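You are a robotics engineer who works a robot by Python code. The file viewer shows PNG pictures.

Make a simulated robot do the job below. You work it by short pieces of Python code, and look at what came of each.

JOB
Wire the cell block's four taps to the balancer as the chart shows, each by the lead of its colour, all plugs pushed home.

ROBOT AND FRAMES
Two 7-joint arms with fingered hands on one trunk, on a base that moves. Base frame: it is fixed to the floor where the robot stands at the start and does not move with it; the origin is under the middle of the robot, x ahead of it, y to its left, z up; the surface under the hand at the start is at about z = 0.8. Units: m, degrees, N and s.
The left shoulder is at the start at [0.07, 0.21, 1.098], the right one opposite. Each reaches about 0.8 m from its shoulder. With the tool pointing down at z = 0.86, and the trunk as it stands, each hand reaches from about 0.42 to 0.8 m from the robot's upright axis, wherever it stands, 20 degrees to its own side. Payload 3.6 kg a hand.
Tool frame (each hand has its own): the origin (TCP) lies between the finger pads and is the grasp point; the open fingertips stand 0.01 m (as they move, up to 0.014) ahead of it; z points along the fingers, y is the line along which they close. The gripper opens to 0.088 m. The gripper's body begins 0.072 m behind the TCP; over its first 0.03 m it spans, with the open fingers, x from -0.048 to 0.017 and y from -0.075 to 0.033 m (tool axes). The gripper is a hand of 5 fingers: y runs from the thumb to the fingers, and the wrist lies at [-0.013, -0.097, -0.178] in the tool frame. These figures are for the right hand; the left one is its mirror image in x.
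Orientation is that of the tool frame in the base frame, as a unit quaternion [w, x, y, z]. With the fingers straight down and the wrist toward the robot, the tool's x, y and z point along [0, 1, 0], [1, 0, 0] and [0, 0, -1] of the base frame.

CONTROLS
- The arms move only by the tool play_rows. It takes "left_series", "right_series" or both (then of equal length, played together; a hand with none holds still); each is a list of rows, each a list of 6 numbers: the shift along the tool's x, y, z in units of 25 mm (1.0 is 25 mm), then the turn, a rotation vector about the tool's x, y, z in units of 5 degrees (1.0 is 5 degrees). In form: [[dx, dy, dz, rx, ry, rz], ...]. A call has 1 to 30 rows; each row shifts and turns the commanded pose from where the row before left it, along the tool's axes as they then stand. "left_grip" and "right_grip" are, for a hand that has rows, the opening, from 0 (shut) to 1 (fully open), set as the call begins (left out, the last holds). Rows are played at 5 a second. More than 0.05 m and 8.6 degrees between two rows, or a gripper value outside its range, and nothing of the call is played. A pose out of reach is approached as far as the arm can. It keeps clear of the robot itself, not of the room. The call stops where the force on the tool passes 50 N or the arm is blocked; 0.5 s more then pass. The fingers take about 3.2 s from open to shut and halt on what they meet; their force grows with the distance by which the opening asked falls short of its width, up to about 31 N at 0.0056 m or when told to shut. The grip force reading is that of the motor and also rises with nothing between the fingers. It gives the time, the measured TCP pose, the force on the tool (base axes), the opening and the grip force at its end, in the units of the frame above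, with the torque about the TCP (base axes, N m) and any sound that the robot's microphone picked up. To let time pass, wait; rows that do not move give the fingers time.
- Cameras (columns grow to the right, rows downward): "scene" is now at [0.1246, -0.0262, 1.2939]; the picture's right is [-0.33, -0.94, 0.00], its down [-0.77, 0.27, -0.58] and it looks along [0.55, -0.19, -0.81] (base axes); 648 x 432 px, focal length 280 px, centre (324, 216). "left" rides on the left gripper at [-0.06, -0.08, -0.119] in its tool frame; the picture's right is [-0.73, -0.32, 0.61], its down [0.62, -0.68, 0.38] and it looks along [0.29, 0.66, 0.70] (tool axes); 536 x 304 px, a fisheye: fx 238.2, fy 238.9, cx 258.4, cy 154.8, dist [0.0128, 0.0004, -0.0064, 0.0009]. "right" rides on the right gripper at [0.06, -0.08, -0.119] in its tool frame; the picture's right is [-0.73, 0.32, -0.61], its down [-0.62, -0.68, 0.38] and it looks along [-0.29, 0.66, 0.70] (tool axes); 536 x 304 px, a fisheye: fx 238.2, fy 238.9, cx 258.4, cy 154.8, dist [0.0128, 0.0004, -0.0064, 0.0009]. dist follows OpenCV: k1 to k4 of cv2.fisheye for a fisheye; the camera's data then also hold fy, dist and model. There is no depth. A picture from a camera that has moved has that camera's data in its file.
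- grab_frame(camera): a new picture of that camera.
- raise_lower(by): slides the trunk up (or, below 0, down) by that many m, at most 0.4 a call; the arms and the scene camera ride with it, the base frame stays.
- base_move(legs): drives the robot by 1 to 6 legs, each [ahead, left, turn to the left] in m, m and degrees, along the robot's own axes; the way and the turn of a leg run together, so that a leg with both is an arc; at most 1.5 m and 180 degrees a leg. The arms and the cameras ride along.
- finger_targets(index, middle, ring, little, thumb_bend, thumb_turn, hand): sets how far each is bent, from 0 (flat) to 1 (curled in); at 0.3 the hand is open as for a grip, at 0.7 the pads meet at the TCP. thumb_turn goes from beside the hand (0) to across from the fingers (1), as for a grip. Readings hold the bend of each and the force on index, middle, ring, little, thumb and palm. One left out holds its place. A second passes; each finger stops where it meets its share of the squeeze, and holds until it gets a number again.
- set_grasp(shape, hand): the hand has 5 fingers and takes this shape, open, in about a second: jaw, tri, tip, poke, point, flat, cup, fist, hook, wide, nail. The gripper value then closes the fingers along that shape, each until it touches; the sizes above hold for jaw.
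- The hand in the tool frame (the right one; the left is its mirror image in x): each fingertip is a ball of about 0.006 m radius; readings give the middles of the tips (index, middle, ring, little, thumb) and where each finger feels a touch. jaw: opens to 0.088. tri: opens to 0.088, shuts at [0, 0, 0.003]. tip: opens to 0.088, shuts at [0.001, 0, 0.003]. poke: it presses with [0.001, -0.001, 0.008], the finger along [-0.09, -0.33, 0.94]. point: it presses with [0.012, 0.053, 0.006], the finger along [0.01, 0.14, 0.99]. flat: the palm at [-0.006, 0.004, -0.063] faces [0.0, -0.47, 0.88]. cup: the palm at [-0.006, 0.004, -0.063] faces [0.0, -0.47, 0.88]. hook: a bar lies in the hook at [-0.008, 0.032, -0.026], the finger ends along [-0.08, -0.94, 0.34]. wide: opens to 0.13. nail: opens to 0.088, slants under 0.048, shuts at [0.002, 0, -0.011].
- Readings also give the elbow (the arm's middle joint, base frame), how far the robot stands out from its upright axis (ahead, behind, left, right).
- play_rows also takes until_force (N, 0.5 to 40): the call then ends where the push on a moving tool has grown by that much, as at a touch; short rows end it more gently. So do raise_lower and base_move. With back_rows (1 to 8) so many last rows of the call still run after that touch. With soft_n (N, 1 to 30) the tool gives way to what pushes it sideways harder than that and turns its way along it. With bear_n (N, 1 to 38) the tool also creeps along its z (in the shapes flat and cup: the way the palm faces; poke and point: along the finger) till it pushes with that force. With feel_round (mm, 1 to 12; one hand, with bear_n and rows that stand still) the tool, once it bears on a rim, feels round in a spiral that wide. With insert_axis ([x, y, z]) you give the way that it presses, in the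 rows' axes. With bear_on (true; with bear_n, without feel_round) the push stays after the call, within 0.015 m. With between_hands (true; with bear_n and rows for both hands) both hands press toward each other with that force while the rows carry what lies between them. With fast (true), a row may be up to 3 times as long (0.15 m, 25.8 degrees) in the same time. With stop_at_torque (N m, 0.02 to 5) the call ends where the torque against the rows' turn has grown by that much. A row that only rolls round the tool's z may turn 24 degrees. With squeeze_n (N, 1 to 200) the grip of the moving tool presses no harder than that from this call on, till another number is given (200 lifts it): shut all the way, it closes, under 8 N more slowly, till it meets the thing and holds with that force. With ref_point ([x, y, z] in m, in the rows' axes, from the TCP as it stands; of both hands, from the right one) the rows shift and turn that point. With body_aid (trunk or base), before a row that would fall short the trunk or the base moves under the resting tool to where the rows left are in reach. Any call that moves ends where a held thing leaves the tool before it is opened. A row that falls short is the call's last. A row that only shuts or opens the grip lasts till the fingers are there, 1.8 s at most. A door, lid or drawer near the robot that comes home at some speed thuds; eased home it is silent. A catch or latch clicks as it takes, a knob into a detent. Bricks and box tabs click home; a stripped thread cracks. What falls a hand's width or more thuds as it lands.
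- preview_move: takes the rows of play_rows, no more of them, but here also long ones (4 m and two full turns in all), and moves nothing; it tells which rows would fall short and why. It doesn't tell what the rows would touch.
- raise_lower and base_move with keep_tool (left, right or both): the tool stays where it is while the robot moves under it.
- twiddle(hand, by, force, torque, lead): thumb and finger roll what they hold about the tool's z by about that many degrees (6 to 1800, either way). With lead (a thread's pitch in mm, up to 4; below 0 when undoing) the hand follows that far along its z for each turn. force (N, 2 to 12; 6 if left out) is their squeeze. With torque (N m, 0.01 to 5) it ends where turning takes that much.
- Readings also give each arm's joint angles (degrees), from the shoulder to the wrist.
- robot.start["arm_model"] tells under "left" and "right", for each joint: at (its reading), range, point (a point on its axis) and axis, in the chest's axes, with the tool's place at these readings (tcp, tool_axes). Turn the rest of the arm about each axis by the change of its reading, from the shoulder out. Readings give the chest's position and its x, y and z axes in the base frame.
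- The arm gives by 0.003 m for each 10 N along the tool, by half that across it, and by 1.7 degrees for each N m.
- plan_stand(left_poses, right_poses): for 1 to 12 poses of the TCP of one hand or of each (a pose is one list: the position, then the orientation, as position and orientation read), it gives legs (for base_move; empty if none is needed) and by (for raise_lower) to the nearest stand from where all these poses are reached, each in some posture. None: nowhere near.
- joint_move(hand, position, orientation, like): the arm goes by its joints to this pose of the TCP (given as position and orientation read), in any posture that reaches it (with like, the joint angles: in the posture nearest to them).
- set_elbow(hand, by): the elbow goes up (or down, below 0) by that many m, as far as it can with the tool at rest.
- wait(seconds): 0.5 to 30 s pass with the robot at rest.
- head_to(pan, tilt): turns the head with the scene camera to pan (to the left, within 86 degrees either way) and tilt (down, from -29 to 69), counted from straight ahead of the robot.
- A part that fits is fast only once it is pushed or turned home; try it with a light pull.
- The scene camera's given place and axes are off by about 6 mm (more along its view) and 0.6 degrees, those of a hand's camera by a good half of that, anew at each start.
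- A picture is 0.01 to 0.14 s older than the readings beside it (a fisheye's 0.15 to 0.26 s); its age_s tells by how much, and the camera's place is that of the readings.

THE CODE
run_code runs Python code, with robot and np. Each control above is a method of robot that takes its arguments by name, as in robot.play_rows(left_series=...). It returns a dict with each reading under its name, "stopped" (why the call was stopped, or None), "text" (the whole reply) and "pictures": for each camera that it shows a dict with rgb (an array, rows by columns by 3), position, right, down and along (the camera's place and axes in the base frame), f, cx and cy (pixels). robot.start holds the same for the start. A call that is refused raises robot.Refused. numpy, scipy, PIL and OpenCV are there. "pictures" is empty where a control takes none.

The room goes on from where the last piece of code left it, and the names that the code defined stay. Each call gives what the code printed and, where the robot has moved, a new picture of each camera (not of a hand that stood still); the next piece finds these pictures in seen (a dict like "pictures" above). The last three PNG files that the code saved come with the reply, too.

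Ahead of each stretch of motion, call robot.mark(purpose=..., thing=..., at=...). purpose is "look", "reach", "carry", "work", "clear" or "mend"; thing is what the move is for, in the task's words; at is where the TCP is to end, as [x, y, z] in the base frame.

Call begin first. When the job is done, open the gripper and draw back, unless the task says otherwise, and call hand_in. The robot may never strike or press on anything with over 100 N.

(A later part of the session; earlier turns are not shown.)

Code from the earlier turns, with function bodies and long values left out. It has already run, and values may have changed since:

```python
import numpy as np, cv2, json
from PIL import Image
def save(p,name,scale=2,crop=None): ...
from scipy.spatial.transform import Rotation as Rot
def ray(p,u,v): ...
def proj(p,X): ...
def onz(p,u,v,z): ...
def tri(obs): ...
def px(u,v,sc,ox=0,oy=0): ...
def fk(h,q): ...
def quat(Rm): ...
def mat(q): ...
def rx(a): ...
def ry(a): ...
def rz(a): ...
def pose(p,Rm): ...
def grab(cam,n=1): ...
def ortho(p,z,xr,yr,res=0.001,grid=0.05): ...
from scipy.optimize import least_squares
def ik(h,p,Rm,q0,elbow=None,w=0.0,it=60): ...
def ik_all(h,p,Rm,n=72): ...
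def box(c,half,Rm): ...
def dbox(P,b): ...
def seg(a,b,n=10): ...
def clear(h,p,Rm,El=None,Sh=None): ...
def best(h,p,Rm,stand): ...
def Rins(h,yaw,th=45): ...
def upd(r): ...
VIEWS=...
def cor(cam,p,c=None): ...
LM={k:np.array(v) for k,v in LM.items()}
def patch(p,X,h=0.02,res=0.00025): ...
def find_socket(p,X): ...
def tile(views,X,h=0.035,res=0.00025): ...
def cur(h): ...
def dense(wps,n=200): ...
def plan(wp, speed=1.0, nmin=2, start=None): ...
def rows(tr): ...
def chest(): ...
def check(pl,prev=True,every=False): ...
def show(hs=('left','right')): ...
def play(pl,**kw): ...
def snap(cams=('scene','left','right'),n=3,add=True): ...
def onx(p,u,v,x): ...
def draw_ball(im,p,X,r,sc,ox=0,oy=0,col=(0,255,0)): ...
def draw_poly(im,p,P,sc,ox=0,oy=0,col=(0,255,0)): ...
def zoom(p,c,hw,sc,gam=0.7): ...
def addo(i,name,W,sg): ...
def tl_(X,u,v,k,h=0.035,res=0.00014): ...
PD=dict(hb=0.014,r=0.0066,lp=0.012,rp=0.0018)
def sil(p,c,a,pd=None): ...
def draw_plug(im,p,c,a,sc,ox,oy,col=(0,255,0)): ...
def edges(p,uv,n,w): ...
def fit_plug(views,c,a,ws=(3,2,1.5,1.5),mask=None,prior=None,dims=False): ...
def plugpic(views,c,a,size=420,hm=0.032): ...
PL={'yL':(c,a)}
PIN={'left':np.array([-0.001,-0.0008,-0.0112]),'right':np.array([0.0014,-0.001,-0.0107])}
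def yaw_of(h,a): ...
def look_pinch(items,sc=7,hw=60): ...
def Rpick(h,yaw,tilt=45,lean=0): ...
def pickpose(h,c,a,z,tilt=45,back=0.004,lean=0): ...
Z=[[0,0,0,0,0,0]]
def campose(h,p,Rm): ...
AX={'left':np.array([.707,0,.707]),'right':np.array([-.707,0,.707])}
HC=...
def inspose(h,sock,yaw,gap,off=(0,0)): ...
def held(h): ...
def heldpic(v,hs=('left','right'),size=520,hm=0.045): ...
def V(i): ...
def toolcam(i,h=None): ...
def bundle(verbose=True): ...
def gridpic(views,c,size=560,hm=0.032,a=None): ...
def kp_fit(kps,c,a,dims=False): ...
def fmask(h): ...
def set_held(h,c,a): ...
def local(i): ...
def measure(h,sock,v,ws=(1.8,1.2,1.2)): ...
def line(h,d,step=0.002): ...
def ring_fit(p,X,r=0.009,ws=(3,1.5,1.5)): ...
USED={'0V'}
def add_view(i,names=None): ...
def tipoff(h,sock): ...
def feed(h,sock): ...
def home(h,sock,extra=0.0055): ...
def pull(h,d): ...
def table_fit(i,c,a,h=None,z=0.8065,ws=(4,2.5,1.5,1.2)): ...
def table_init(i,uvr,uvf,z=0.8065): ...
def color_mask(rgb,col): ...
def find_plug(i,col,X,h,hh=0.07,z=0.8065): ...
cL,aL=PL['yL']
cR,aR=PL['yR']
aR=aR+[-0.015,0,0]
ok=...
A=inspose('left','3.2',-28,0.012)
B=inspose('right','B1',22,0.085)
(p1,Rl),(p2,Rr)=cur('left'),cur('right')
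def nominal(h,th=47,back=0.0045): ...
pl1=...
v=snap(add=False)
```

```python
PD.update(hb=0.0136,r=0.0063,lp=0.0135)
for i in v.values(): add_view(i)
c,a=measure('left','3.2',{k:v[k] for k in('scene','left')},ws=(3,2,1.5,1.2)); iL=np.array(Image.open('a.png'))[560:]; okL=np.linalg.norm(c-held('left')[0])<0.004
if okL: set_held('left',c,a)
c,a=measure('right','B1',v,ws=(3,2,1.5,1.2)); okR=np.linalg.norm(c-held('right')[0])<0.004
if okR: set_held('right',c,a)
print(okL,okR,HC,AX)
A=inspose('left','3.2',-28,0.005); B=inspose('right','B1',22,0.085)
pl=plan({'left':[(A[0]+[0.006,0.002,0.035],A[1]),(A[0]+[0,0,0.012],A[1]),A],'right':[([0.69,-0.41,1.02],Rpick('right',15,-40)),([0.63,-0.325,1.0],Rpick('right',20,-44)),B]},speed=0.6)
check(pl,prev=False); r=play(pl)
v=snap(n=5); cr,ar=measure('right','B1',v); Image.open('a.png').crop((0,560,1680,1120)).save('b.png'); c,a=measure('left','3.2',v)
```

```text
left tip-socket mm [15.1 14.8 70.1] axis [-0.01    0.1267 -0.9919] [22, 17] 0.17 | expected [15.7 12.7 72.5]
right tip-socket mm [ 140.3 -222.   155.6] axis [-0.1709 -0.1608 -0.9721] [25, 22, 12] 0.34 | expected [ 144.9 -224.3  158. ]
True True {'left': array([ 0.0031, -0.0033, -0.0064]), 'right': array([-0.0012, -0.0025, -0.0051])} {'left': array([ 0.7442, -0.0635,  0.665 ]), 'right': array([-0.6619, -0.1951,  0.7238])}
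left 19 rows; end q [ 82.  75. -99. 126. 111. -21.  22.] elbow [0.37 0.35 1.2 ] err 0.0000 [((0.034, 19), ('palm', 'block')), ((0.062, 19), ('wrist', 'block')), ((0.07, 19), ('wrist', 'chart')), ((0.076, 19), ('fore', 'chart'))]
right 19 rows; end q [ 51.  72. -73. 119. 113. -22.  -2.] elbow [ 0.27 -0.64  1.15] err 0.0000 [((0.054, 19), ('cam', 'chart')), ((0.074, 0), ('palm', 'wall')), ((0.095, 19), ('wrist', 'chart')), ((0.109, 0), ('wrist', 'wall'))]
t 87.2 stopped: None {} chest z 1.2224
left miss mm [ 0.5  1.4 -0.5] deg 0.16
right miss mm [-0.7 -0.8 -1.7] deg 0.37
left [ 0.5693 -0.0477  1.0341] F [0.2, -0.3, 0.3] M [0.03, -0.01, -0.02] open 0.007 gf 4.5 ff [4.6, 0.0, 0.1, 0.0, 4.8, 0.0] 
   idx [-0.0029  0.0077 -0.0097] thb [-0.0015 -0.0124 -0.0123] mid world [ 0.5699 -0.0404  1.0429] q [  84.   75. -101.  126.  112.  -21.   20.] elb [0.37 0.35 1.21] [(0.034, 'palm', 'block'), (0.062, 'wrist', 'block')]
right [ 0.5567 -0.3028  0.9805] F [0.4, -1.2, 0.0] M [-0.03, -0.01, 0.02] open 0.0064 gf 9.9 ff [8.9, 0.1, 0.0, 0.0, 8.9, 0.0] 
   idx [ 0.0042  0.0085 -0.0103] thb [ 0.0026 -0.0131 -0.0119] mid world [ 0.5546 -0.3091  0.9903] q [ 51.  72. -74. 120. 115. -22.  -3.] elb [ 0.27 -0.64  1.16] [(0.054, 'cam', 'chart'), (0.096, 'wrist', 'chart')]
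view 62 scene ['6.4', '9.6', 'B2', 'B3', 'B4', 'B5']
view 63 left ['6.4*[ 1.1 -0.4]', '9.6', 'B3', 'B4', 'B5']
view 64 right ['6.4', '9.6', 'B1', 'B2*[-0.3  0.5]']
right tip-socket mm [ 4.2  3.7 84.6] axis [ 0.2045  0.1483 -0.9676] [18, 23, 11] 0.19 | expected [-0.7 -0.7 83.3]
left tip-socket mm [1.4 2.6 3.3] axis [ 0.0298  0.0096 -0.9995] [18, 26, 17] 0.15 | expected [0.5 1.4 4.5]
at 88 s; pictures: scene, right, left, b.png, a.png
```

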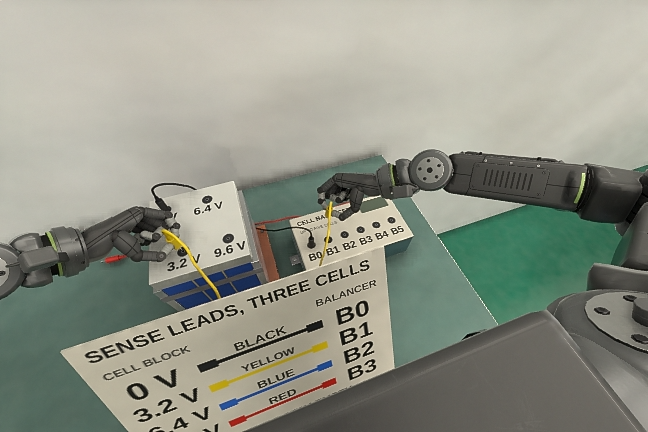

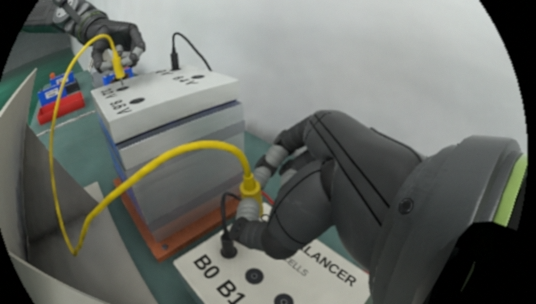

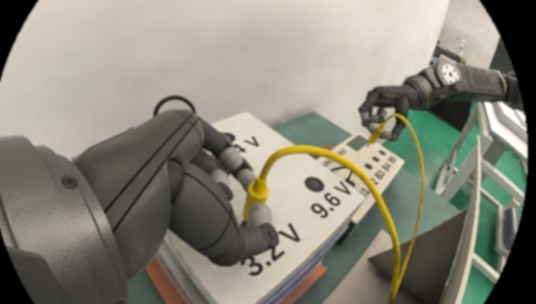

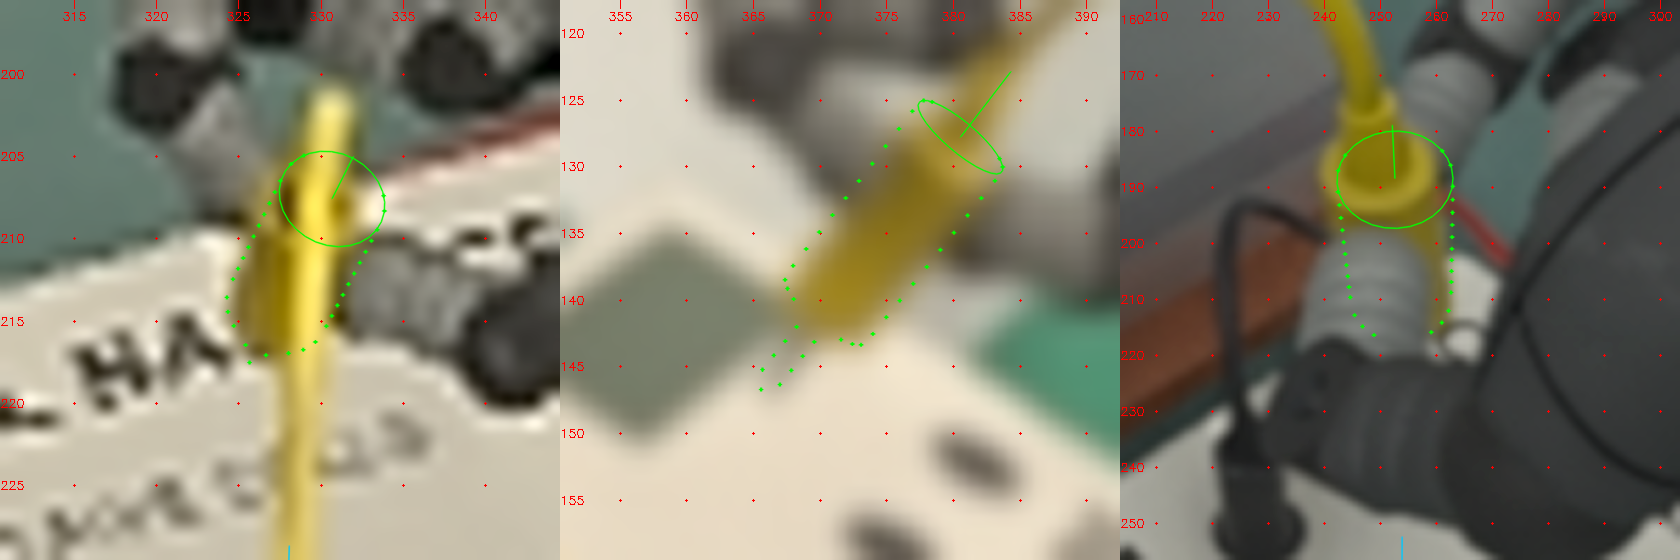

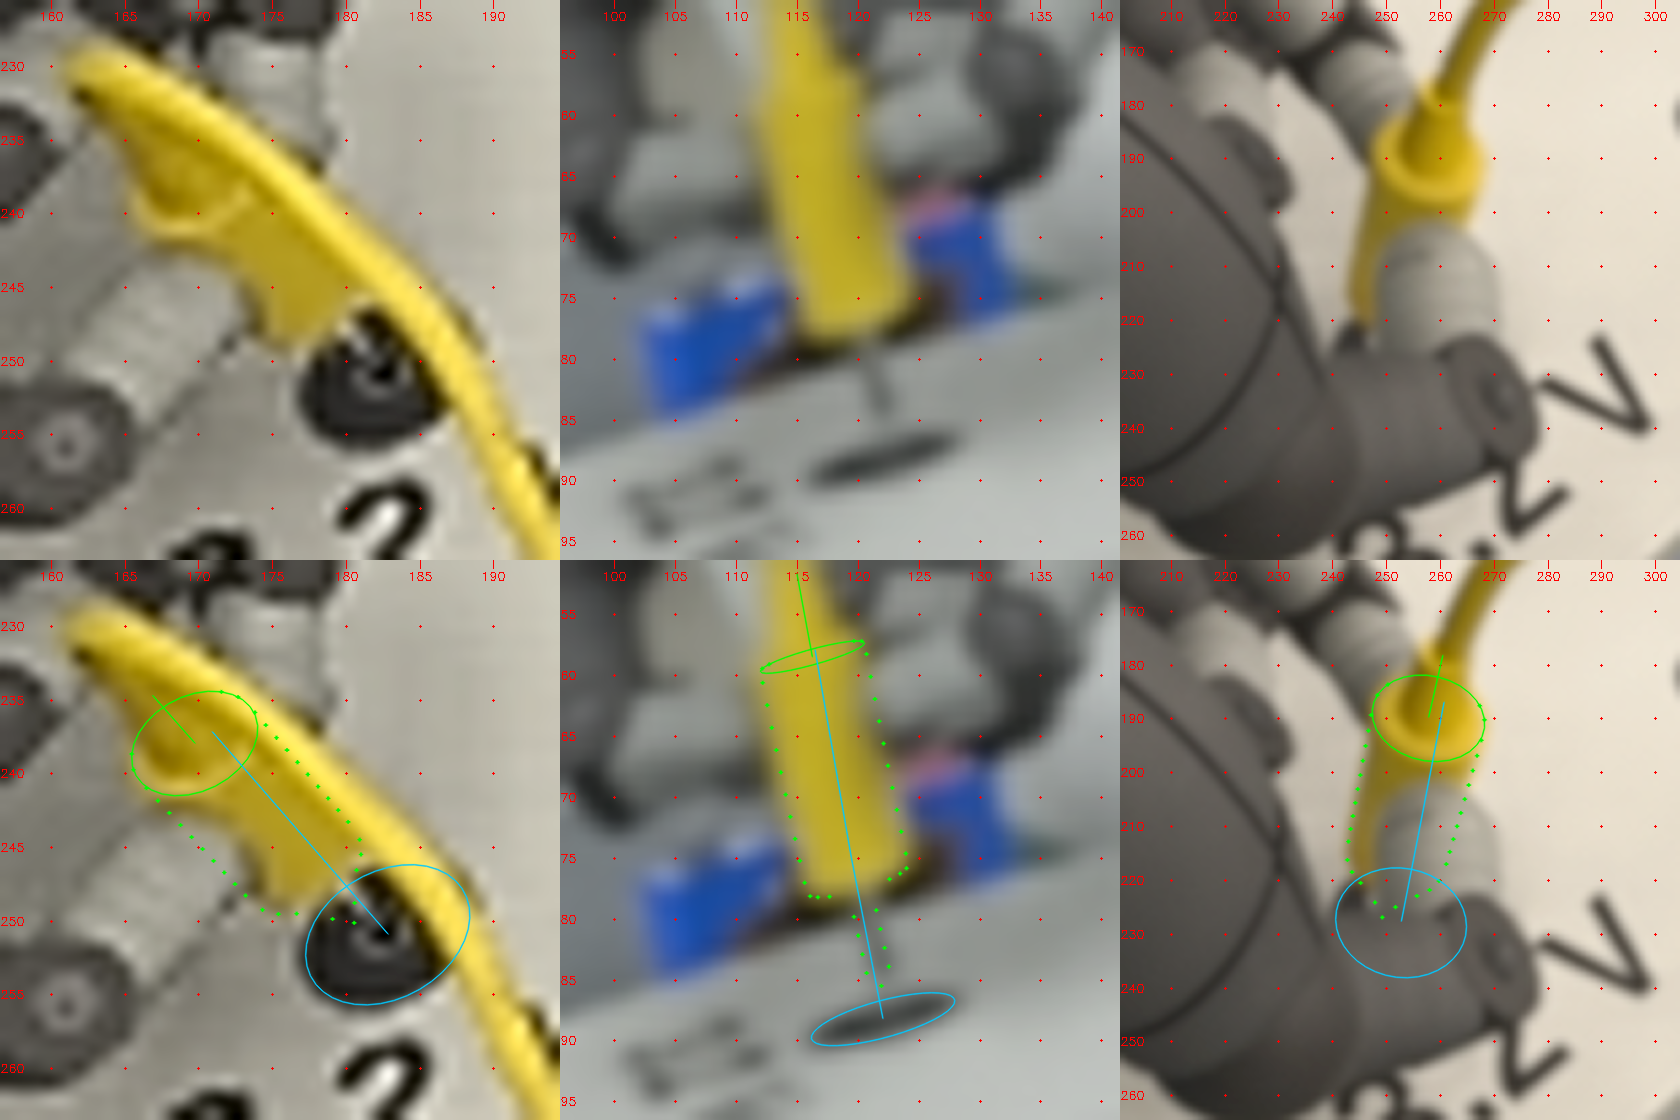

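```python
vY=dict(v)
c0,a0=held('left'); set_held('left',c*0.75+c0*0.25,a*0.75+a0*0.25)
robot.mark(purpose='work',thing='yellow plug into 3.2 V',at=[0.568,-0.05,1.017])
o=feed('left','3.2')
if o[2]<-0.004: r=home('left','3.2')
v=snap(n=3,add=False); c,a=measure('left','3.2',v,ws=(2.5,1.5,1.2))
```

```text
t 89.5 stopped: None {} chest z 1.2225
left miss mm [-1.1  0.9  1.7] deg 0.00
left [ 0.5671 -0.0491  1.0257] F [0.5, -1.0, 2.4] M [0.0, -0.03, -0.01] open 0.0064 gf 18.5 ff [16.3, 0.1, 0.1, 0.0, 15.6, 0.1] 
   idx [-0.0029  0.0077 -0.0097] thb [-0.0036 -0.0133 -0.012 ] mid world [ 0.5669 -0.0423  1.0352] q [  83.   75. -101.  126.  111.  -20.   20.] elb [0.37 0.35 1.21] [(0.025, 'palm', 'block'), (0.054, 'wrist', 'block')]
tip now [-1.1  0.9 -4.8]
t 91.7 stopped: None {'heard': 'snap'} chest z 1.2242
left miss mm [0.5 0.9 3.2] deg 0.30
left [ 0.5676 -0.0482  1.0147] F [0.4, 0.2, 11.4] M [0.07, -0.01, 0.0] open 0.0053 gf 25.0 ff [25.1, 0.0, 0.1, 0.0, 24.6, 0.0] 
   idx [-0.0029  0.0077 -0.0097] thb [-0.0039 -0.0118 -0.0116] mid world [ 0.5679 -0.0419  1.0242] q [  81.   74. -101.  125.  112.  -19.   18.] elb [0.37 0.35 1.2 ] [(0.015, 'palm', 'block'), (0.045, 'wrist', 'block')]
touch [[-0.0001, 0.0042, -0.0071], None, None, None, [-0.002, -0.0078, -0.0072]] tip now [ -0.4   1.8 -15.8]
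left tip-socket mm [  0.    0.6 -13.9] axis [ 0.0113  0.0304 -0.9995] [17, 25, 16] 0.22 | expected [ -0.4   1.8 -15.8]
at 92 s; pictures: scene, left, a.png
```

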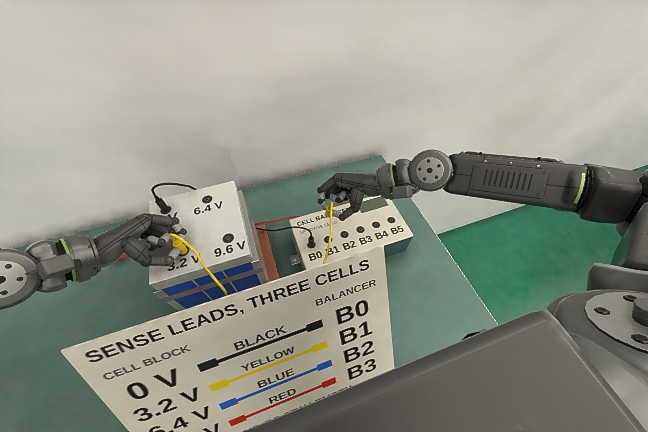

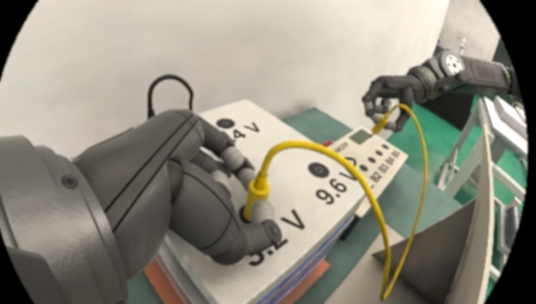

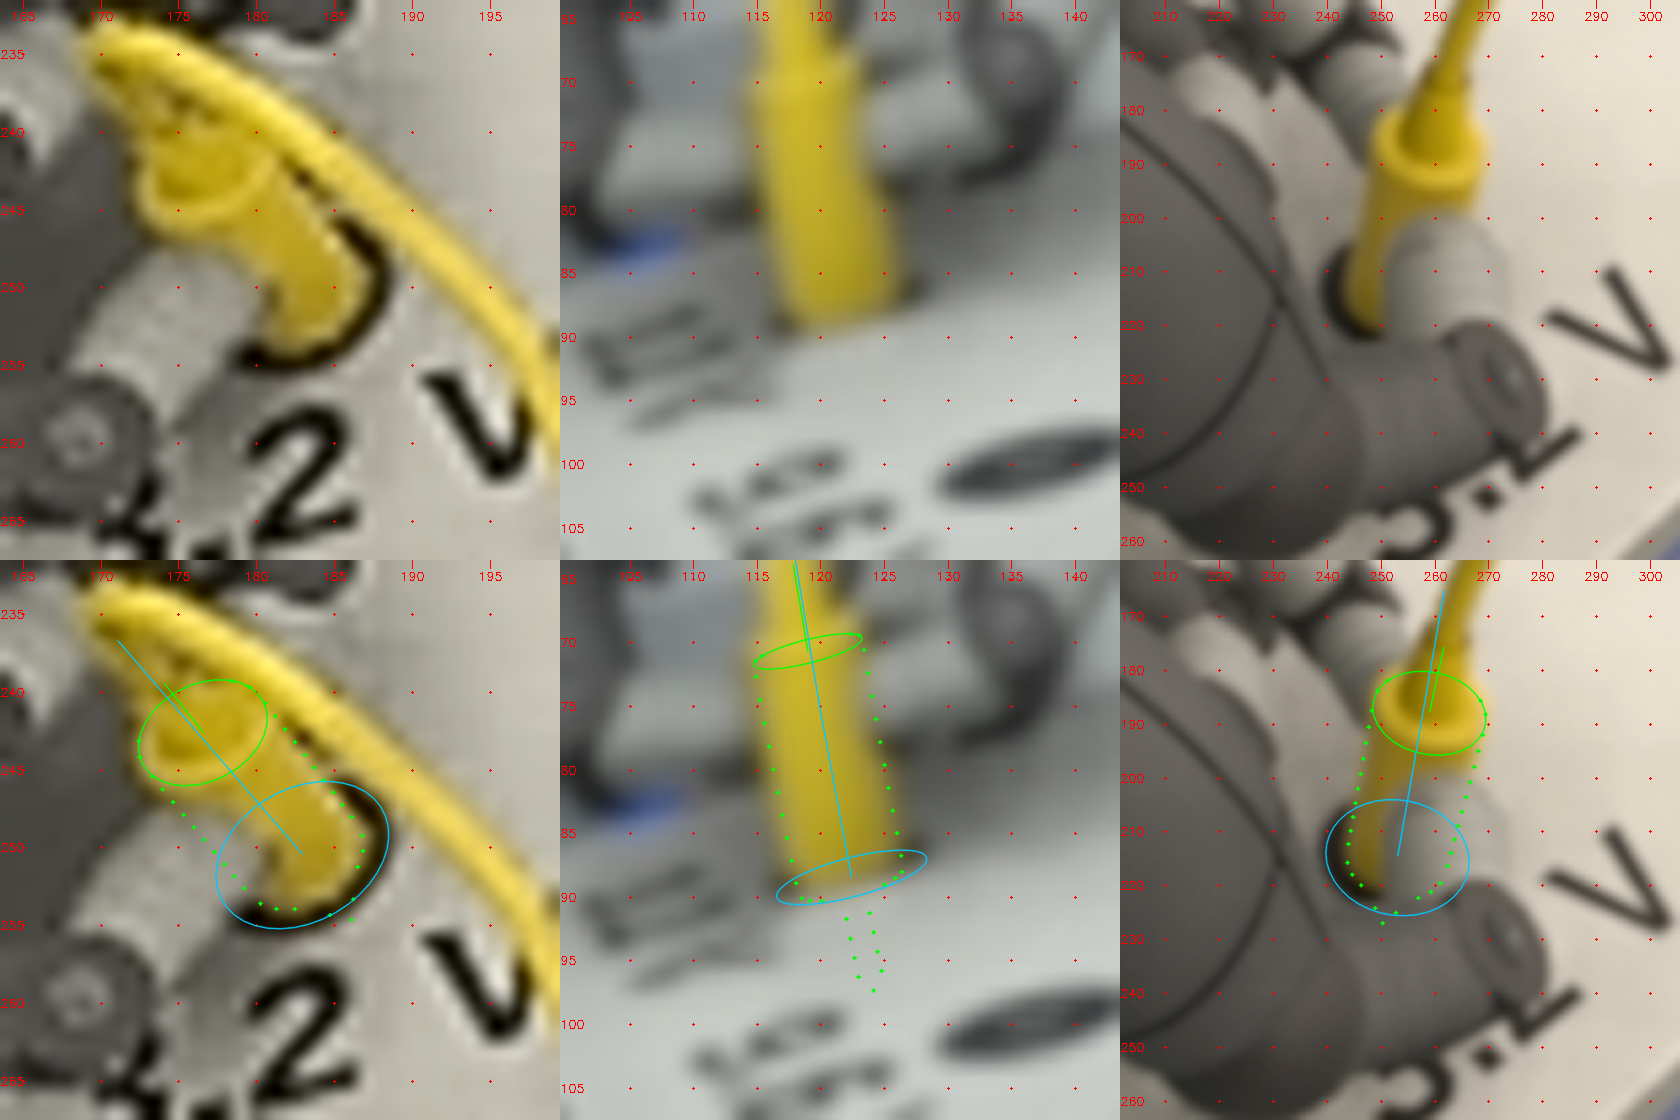

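```python
f,dz=pull('left',0.0064); USED.add('3.2')
Sv,Lv,Rv=V(vY['scene']),V(vY['left']),V(vY['right'])
cr,ar,_,_=kp_fit([(Sv,'r',(329.8,207.3),.5),(Sv,'f',(327.3,214.5),.5),(Lv,'r',(380,128.3),.6),(Lv,'f',(371,140.7),.4),(Lv,'t',(365.8,146.8),.5),(Rv,'r',(249.7,186.7),.5),(Rv,'f',(253.8,211),1.5)],*held('right'))
print(cr,ar); set_held('right',cr,ar); cr,ar=measure('right','B1',vY,ws=(1.5,1.2,1.2)); print(cr,ar)
```

```text
t 93.3 stopped: None {'left_mean force': [1.97, 0.96, -1.53], 'right_mean force': [-0.04, 0.08, -0.38]} chest z 1.2228
left miss mm [-1.4 -1.  -5.8] deg 0.48
left [ 0.5662 -0.0492  1.0153] F [0.6, 0.2, -2.2] M [0.0, 0.04, 0.01] open 0.0045 gf 24.7 ff [20.3, 0.0, 0.0, 0.1, 20.2, 0.0] 
   idx [-0.0029  0.0077 -0.0097] thb [-0.0022 -0.0122 -0.0112] mid world [ 0.5666 -0.0425  1.024 ] q [  81.   74. -102.  126.  111.  -19.   19.] elb [0.37 0.35 1.2 ] [(0.015, 'palm', 'block'), (0.045, 'wrist', 'block')]
rose mm 0.6
kp res [-0.3  1.3  0.4 -0.3  0.4 -0.2 -0.7  0.3  0.7 -0.1  0.3 -0.1 -0.3 -0.6]
[ 0.5547 -0.3064  0.9833] [ 0.1891  0.0616 -0.98  ]
right tip-socket mm [ 4.5  2.3 84.6] axis [ 0.2216  0.0589 -0.9734] [22, 22, 15] 0.16 | expected [ 3.5  2.3 84.2]
[ 0.5548 -0.3064  0.9835] [ 0.2216  0.0589 -0.9734]
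at 93 s; pictures: scene, a.png
```

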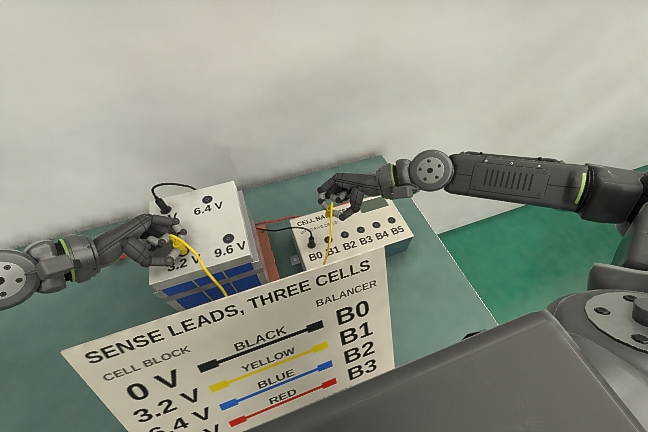

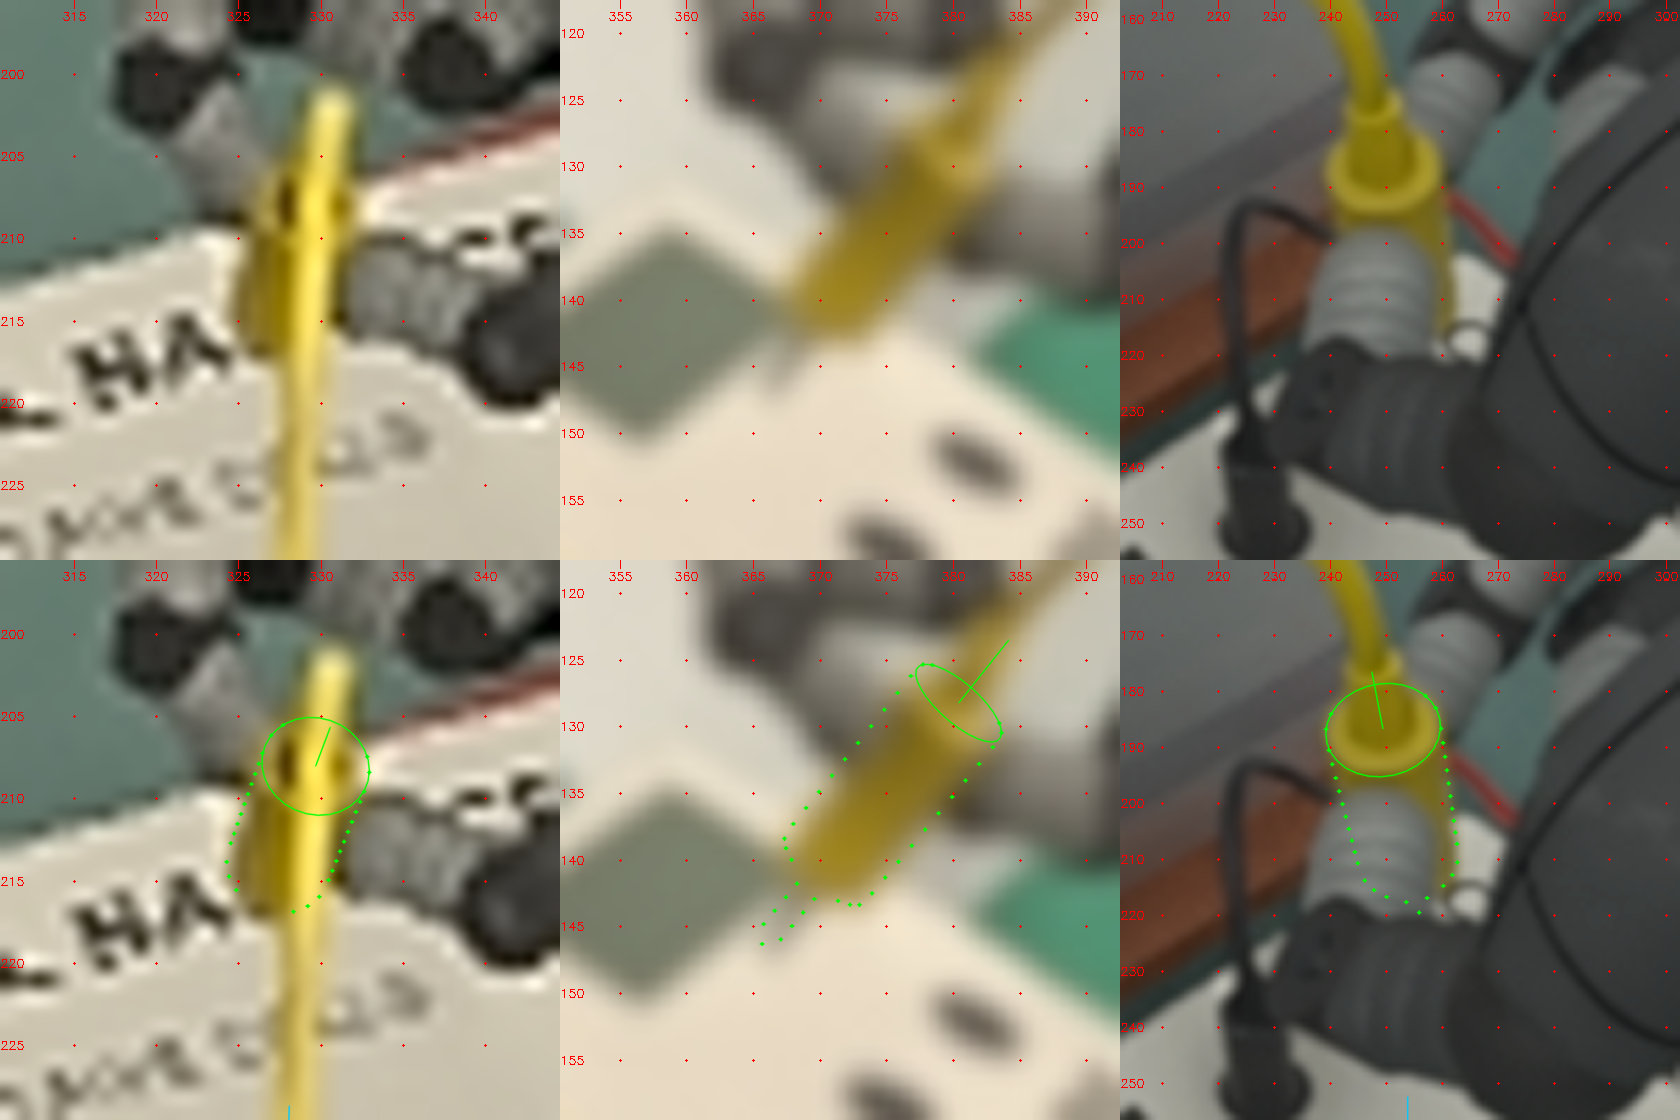

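```python
c0,a0=held('right'); set_held('right',(cr+c0)/2,ar+a0)
robot.mark(purpose='clear',thing='yellow plug in 3.2 V',at=[0.575,0.0,1.15])
r=upd(robot.play_rows(left_series=Z,left_grip=0.026/0.088))
p1,Rl=cur('left'); u=rz(-28)@[0,1,0]
B=inspose('right','B1',22,0.0035)
robot.mark(purpose='carry',thing='yellow plug to B1',at=[float(x) for x in B[0]])
pl=plan({'left':[(p1+0.024*u+[0,0,0.014],Rl),([0.575,0.0,1.15],Rpick('left',-20,-30))],'right':[(B[0]+[0,0,0.06],B[1]),B]},speed=0.5)
check(pl,prev=False); r=play(pl)
v=snap(n=5); c,a=measure('right','B1',v)
```

```text
left 14 rows; end q [104.  79. -89. 132.  97. -53.  51.] elbow [0.35 0.36 1.24] err 0.0000 [((0.015, 0), ('palm', 'block')), ((0.045, 0), ('wrist', 'block')), ((0.059, 0), ('wrist', 'chart')), ((0.064, 0), ('fore', 'chart'))]
right 14 rows; end q [ 50.  64. -79. 108. 111. -27.   1.] elbow [ 0.3  -0.62  1.12] err 0.0000 [((0.038, 14), ('palm', 'bal')), ((0.054, 0), ('cam', 'chart')), ((0.064, 14), ('wrist', 'bal')), ((0.096, 0), ('wrist', 'chart'))]
t 98.4 stopped: None {} chest z 1.223
left miss mm [1.  0.1 1.2] deg 0.32
right miss mm [-0.4  0.7  1. ] deg 0.18
left [0.576  0.0001 1.1512] F [0.0, -0.5, 0.0] M [0.02, 0.0, 0.02] open 0.0263 gf 0.1 ff [0.0, 0.0, 0.0, 0.0, 0.0, 0.0] 
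   idx [-0.0018  0.0194 -0.0104] thb [-0.0013 -0.0197 -0.0109] mid world [0.5772 0.0039 1.1612] q [105.  79. -89. 132.  97. -53.  51.] elb [0.34 0.36 1.25] [(0.163, 'wrist', 'chart'), (0.174, 'palm', 'block')]
right [ 0.5576 -0.303   0.9007] F [0.2, -0.1, -0.4] M [0.04, 0.01, -0.03] open 0.0062 gf 10.3 ff [8.9, 0.1, 0.0, 0.0, 8.7, 0.0] 
   idx [ 0.0036  0.008  -0.0099] thb [ 0.003  -0.0132 -0.011 ] mid world [ 0.5571 -0.3084  0.9106] q [ 51.  65. -80. 109. 111. -27.   2.] elb [ 0.29 -0.62  1.13] [(0.039, 'palm', 'bal'), (0.065, 'cam', 'chart')]
view 68 scene ['6.4', '9.6', 'B3', 'B4', 'B5']
view 69 left ['6.4', '9.6']
view 70 right ['B2*[-0.5  0.1]', 'B3*[-0.5  0.6]']
right tip-socket mm [-0.5 -2.1  1.6] axis [-0.0321 -0.0965 -0.9948] [17, 24, 20] 0.25 | expected [-0.4  0.7  4.5]
at 98 s; pictures: scene, right, left, a.png
```

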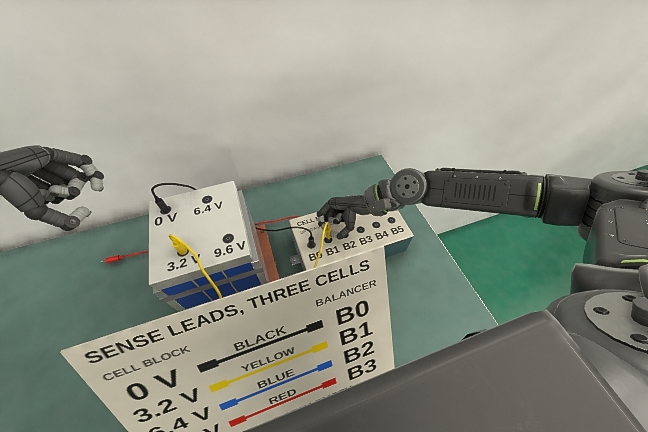

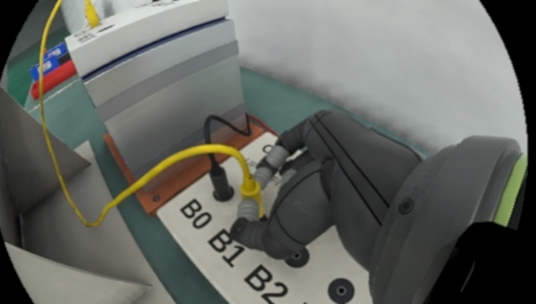

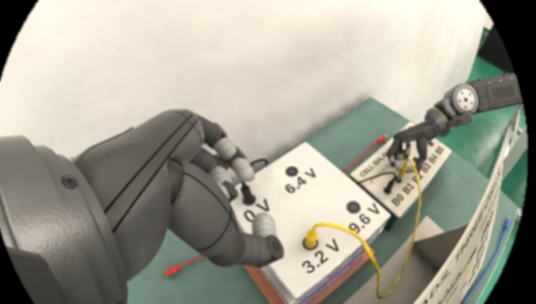

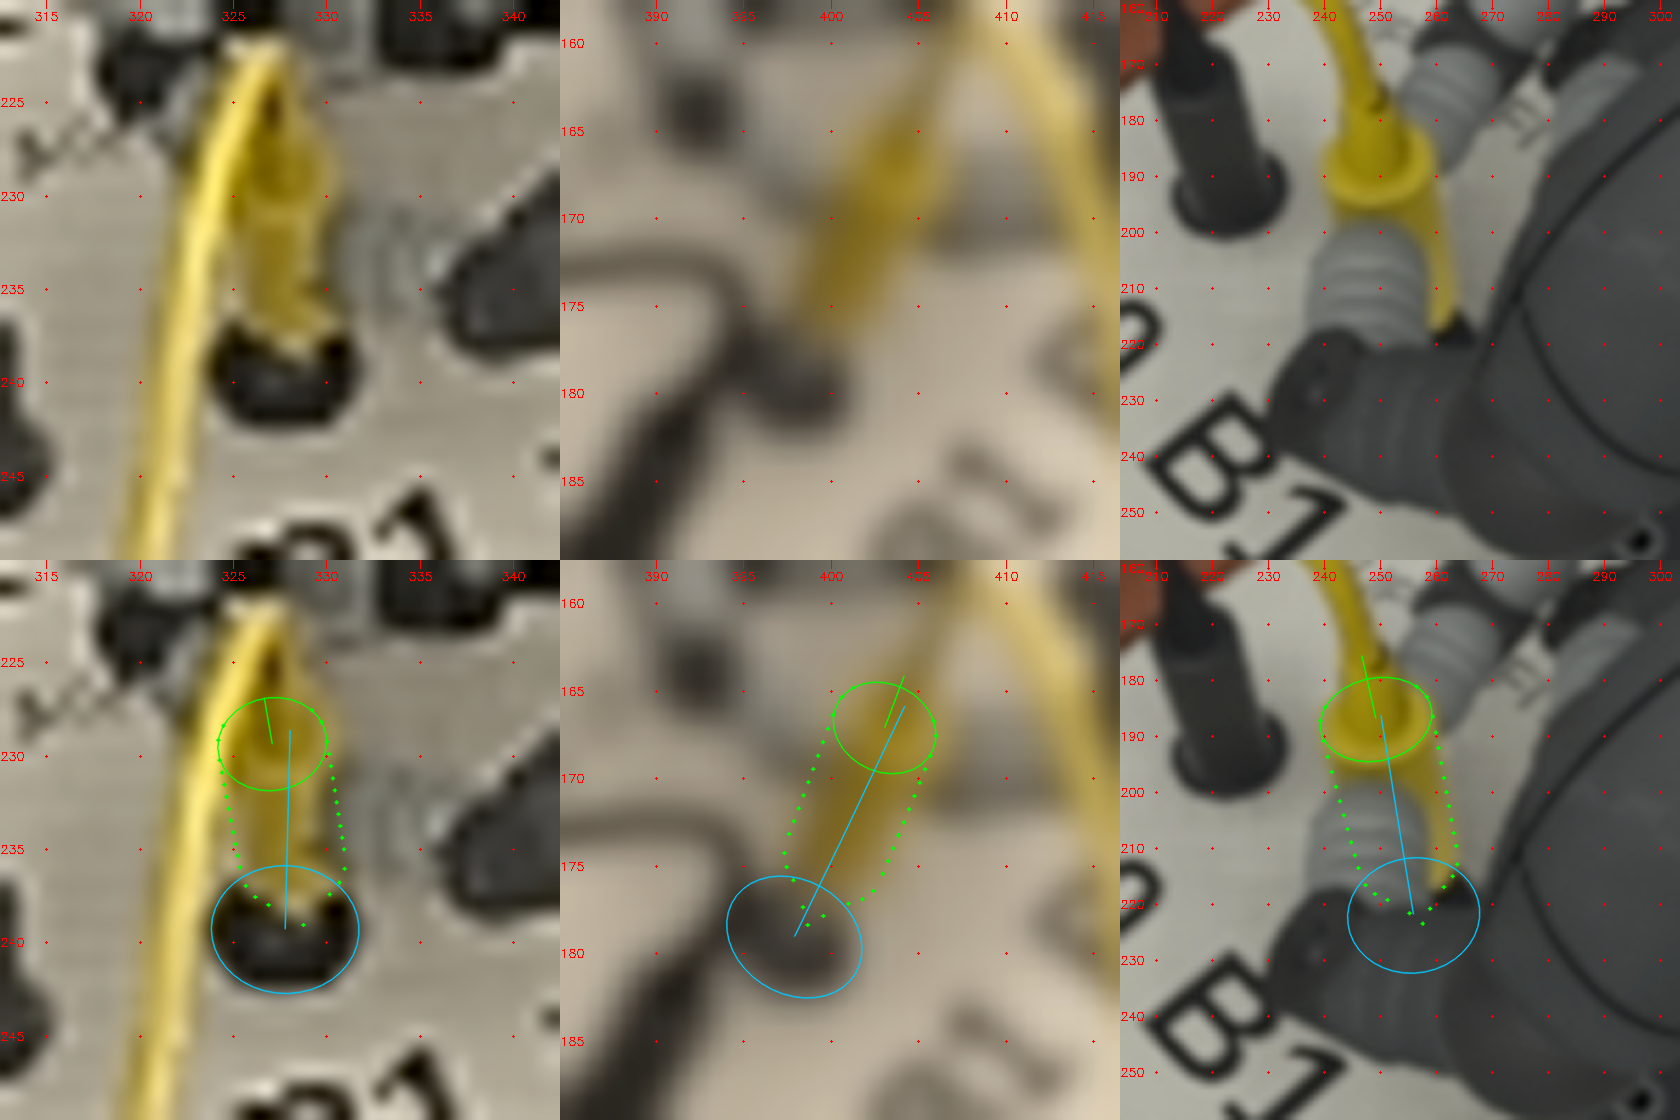

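```python
def kp_fit2(h,kps,sc=0.001,sa=0.05):
    c,a=held(h); e1=np.cross(a,[.3,.5,.8]);e1/=np.linalg.norm(e1);e2=np.cross(a,e1)
    def un(x): return c+x[:3],Rot.from_rotvec(e1*x[3]+e2*x[4]).apply(a)
    def f(x):
        cc,aa=un(x); pt={'r':cc-aa*PD['hb'],'f':cc+aa*PD['hb'],'t':cc+aa*(PD['hb']+PD['lp']),'c':cc}
        return np.r_[np.concatenate([(proj(p,pt[k])-uv)/sg for p,k,uv,sg in kps]),x/[sc,sc,sc,sa,sa]]
    r=least_squares(f,np.zeros(5),x_scale=[.001]*3+[.05]*2); print('kp res',r.fun.round(1)); return un(r.x)
Sv,Lv,Rv=V(v['scene']),V(v['left']),V(v['right'])
c,a=kp_fit2('right',[(Sv,'r',(327.5,228.6),.4),(Sv,'f',(327.9,235.2),.35),(Lv,'r',(403.6,166.8),.5),(Lv,'f',(400.2,174.8),.4),(Rv,'r',(249.3,186.8),.5),(Rv,'f',proj(Rv,c+a*PD['hb']),0.8)])
set_held('right',c,a); print(tipoff('right','B1')*1000,a)
robot.mark(purpose='work',thing='yellow plug into B1',at=[0.558,-0.303,0.882])
o=feed('right','B1')
if o[2]<-0.004: r=home('right','B1')
v=snap(n=3,add=False); c,a=measure('right','B1',v,ws=(2,1.5,1.2))
```

```text
kp res [ 0.3  1.1  0.6  0.9  0.3 -0.6  0.3 -1.2  0.2 -0.1 -0.8 -1.4  0.4 -0.5 -1.6 -1.   0.3]
[-0.3873 -1.1503  2.9692] [-0.0136 -0.0508 -0.9986]
t 100.4 stopped: stopped in row 7 (right hand): the force on the tool changed by as much as was asked; the commanded pose now lies on the row's line, as far along as the tool got {'stopped in row 7 (right hand)': "the force on the tool changed by as much as was asked; the commanded pose now lies on the row's line, as far along as the tool got"} chest z 1.223
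right miss mm [-0.2 -0.6  3.5] deg 0.00
right [ 0.5578 -0.3024  0.8947] F [0.1, 0.8, -2.9] M [0.04, -0.01, 0.0] open 0.0034 gf 24.8 ff [21.3, 0.1, 0.0, 0.0, 20.6, 0.0] 
   idx [ 0.0038  0.0079 -0.0086] thb [ 0.003  -0.0119 -0.0103] mid world [ 0.5576 -0.3069  0.9039] q [ 50.  64. -80. 108. 111. -26.   1.] elb [ 0.29 -0.62  1.12] [(0.033, 'palm', 'bal'), (0.059, 'wrist', 'bal')]
tip now [-0.2 -0.6 -3. ]
right tip-socket mm [ 0.6 -0.4 -6.4] axis [-0.0197 -0.0738 -0.9971] [20, 21, 18] 0.27 | expected [-0.2 -0.6 -3. ]
at 100 s; pictures: scene, right, a.png
```

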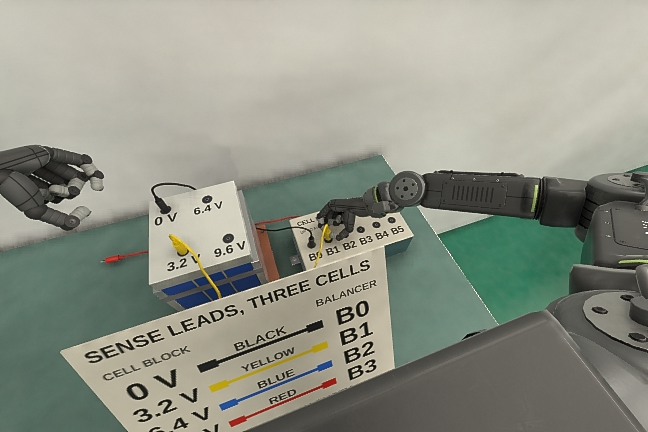

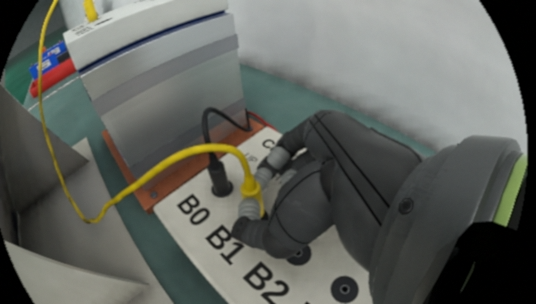

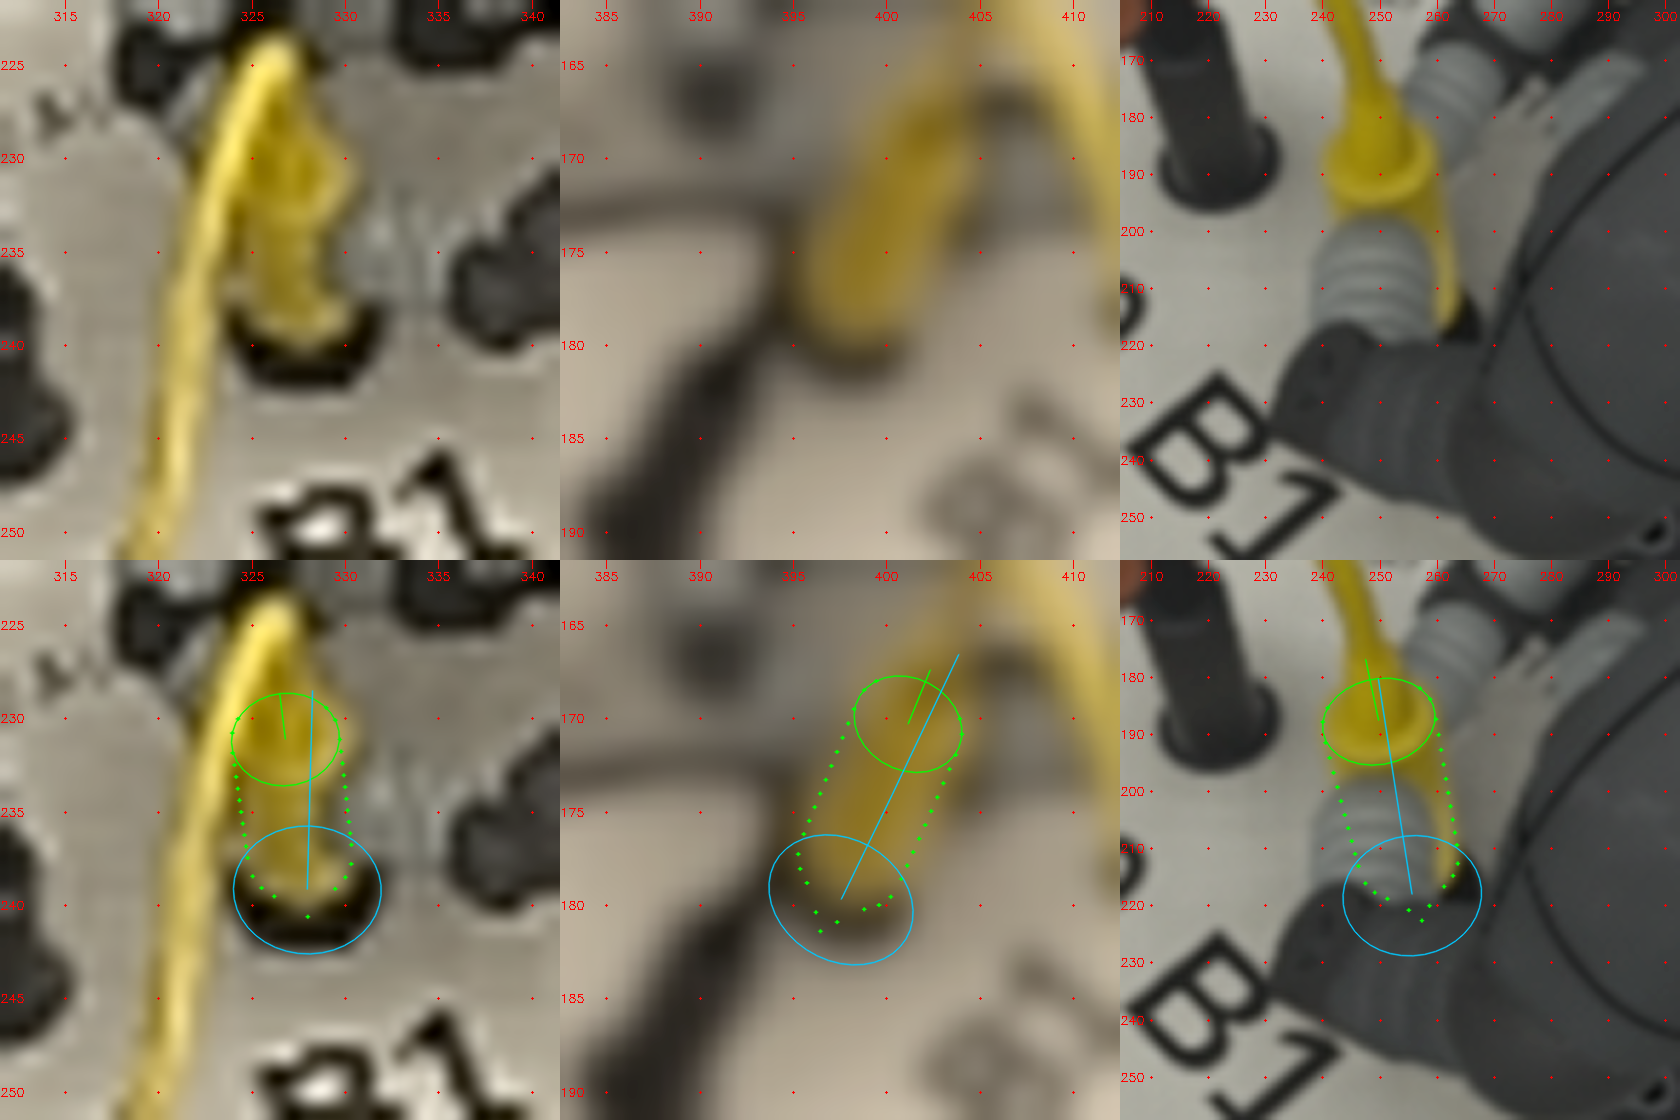

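```python
r=home('right','B1',extra=0.005)
if r.get('heard'): f,dz=pull('right',0.0072)
v=snap(n=3,add=False); c,a=measure('right','B1',v,ws=(2,1.5,1.2))
```

```text
t 102.5 stopped: None {'heard': 'snap'} chest z 1.2233
right miss mm [ 0.5 -0.4  4. ] deg 0.14
right [ 0.5583 -0.3028  0.8832] F [0.1, -1.2, 11.3] M [0.03, 0.0, -0.01] open 0.0048 gf 25.0 ff [24.6, 0.0, 0.0, 0.0, 26.0, 0.0] 
   idx [ 0.004   0.0079 -0.0096] thb [ 0.0053 -0.013  -0.0111] mid world [ 0.5575 -0.3072  0.8939] q [ 48.  63. -79. 106. 112. -26.  -1.] elb [ 0.3  -0.61  1.12] [(0.021, 'palm', 'bal'), (0.047, 'wrist', 'bal')]
touch [[0.0012, 0.0042, -0.0061], None, None, None, [0.0035, -0.0086, -0.0069]] tip now [  0.3  -0.9 -14.5]
t 103.8 stopped: None {'left_mean force': [-0.05, -0.33, -0.19], 'right_mean force': [-1.86, -1.53, -3.75]} chest z 1.2231
right miss mm [-1.4  0.3 -2.7] deg 0.26
right [ 0.5569 -0.3025  0.8877] F [-2.7, -1.4, -3.9] M [0.02, 0.05, -0.03] open 0.0021 gf 25.0 ff [20.2, 0.1, 0.1, 0.1, 23.3, 0.0] 
   idx [ 0.0031  0.0083 -0.0091] thb [ 0.0007 -0.0119 -0.0106] mid world [ 0.5574 -0.3082  0.8962] q [ 49.  64. -80. 107. 111. -26.   0.] elb [ 0.29 -0.62  1.12] [(0.026, 'palm', 'bal'), (0.052, 'wrist', 'bal')]
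rose mm 4.5
right tip-socket mm [ -0.6  -1.5 -11.9] axis [-0.0178 -0.0652 -0.9977] [18, 27, 21] 0.28 | expected [ -1.2  -0.7 -10. ]
at 104 s; pictures: scene, right, a.png
```

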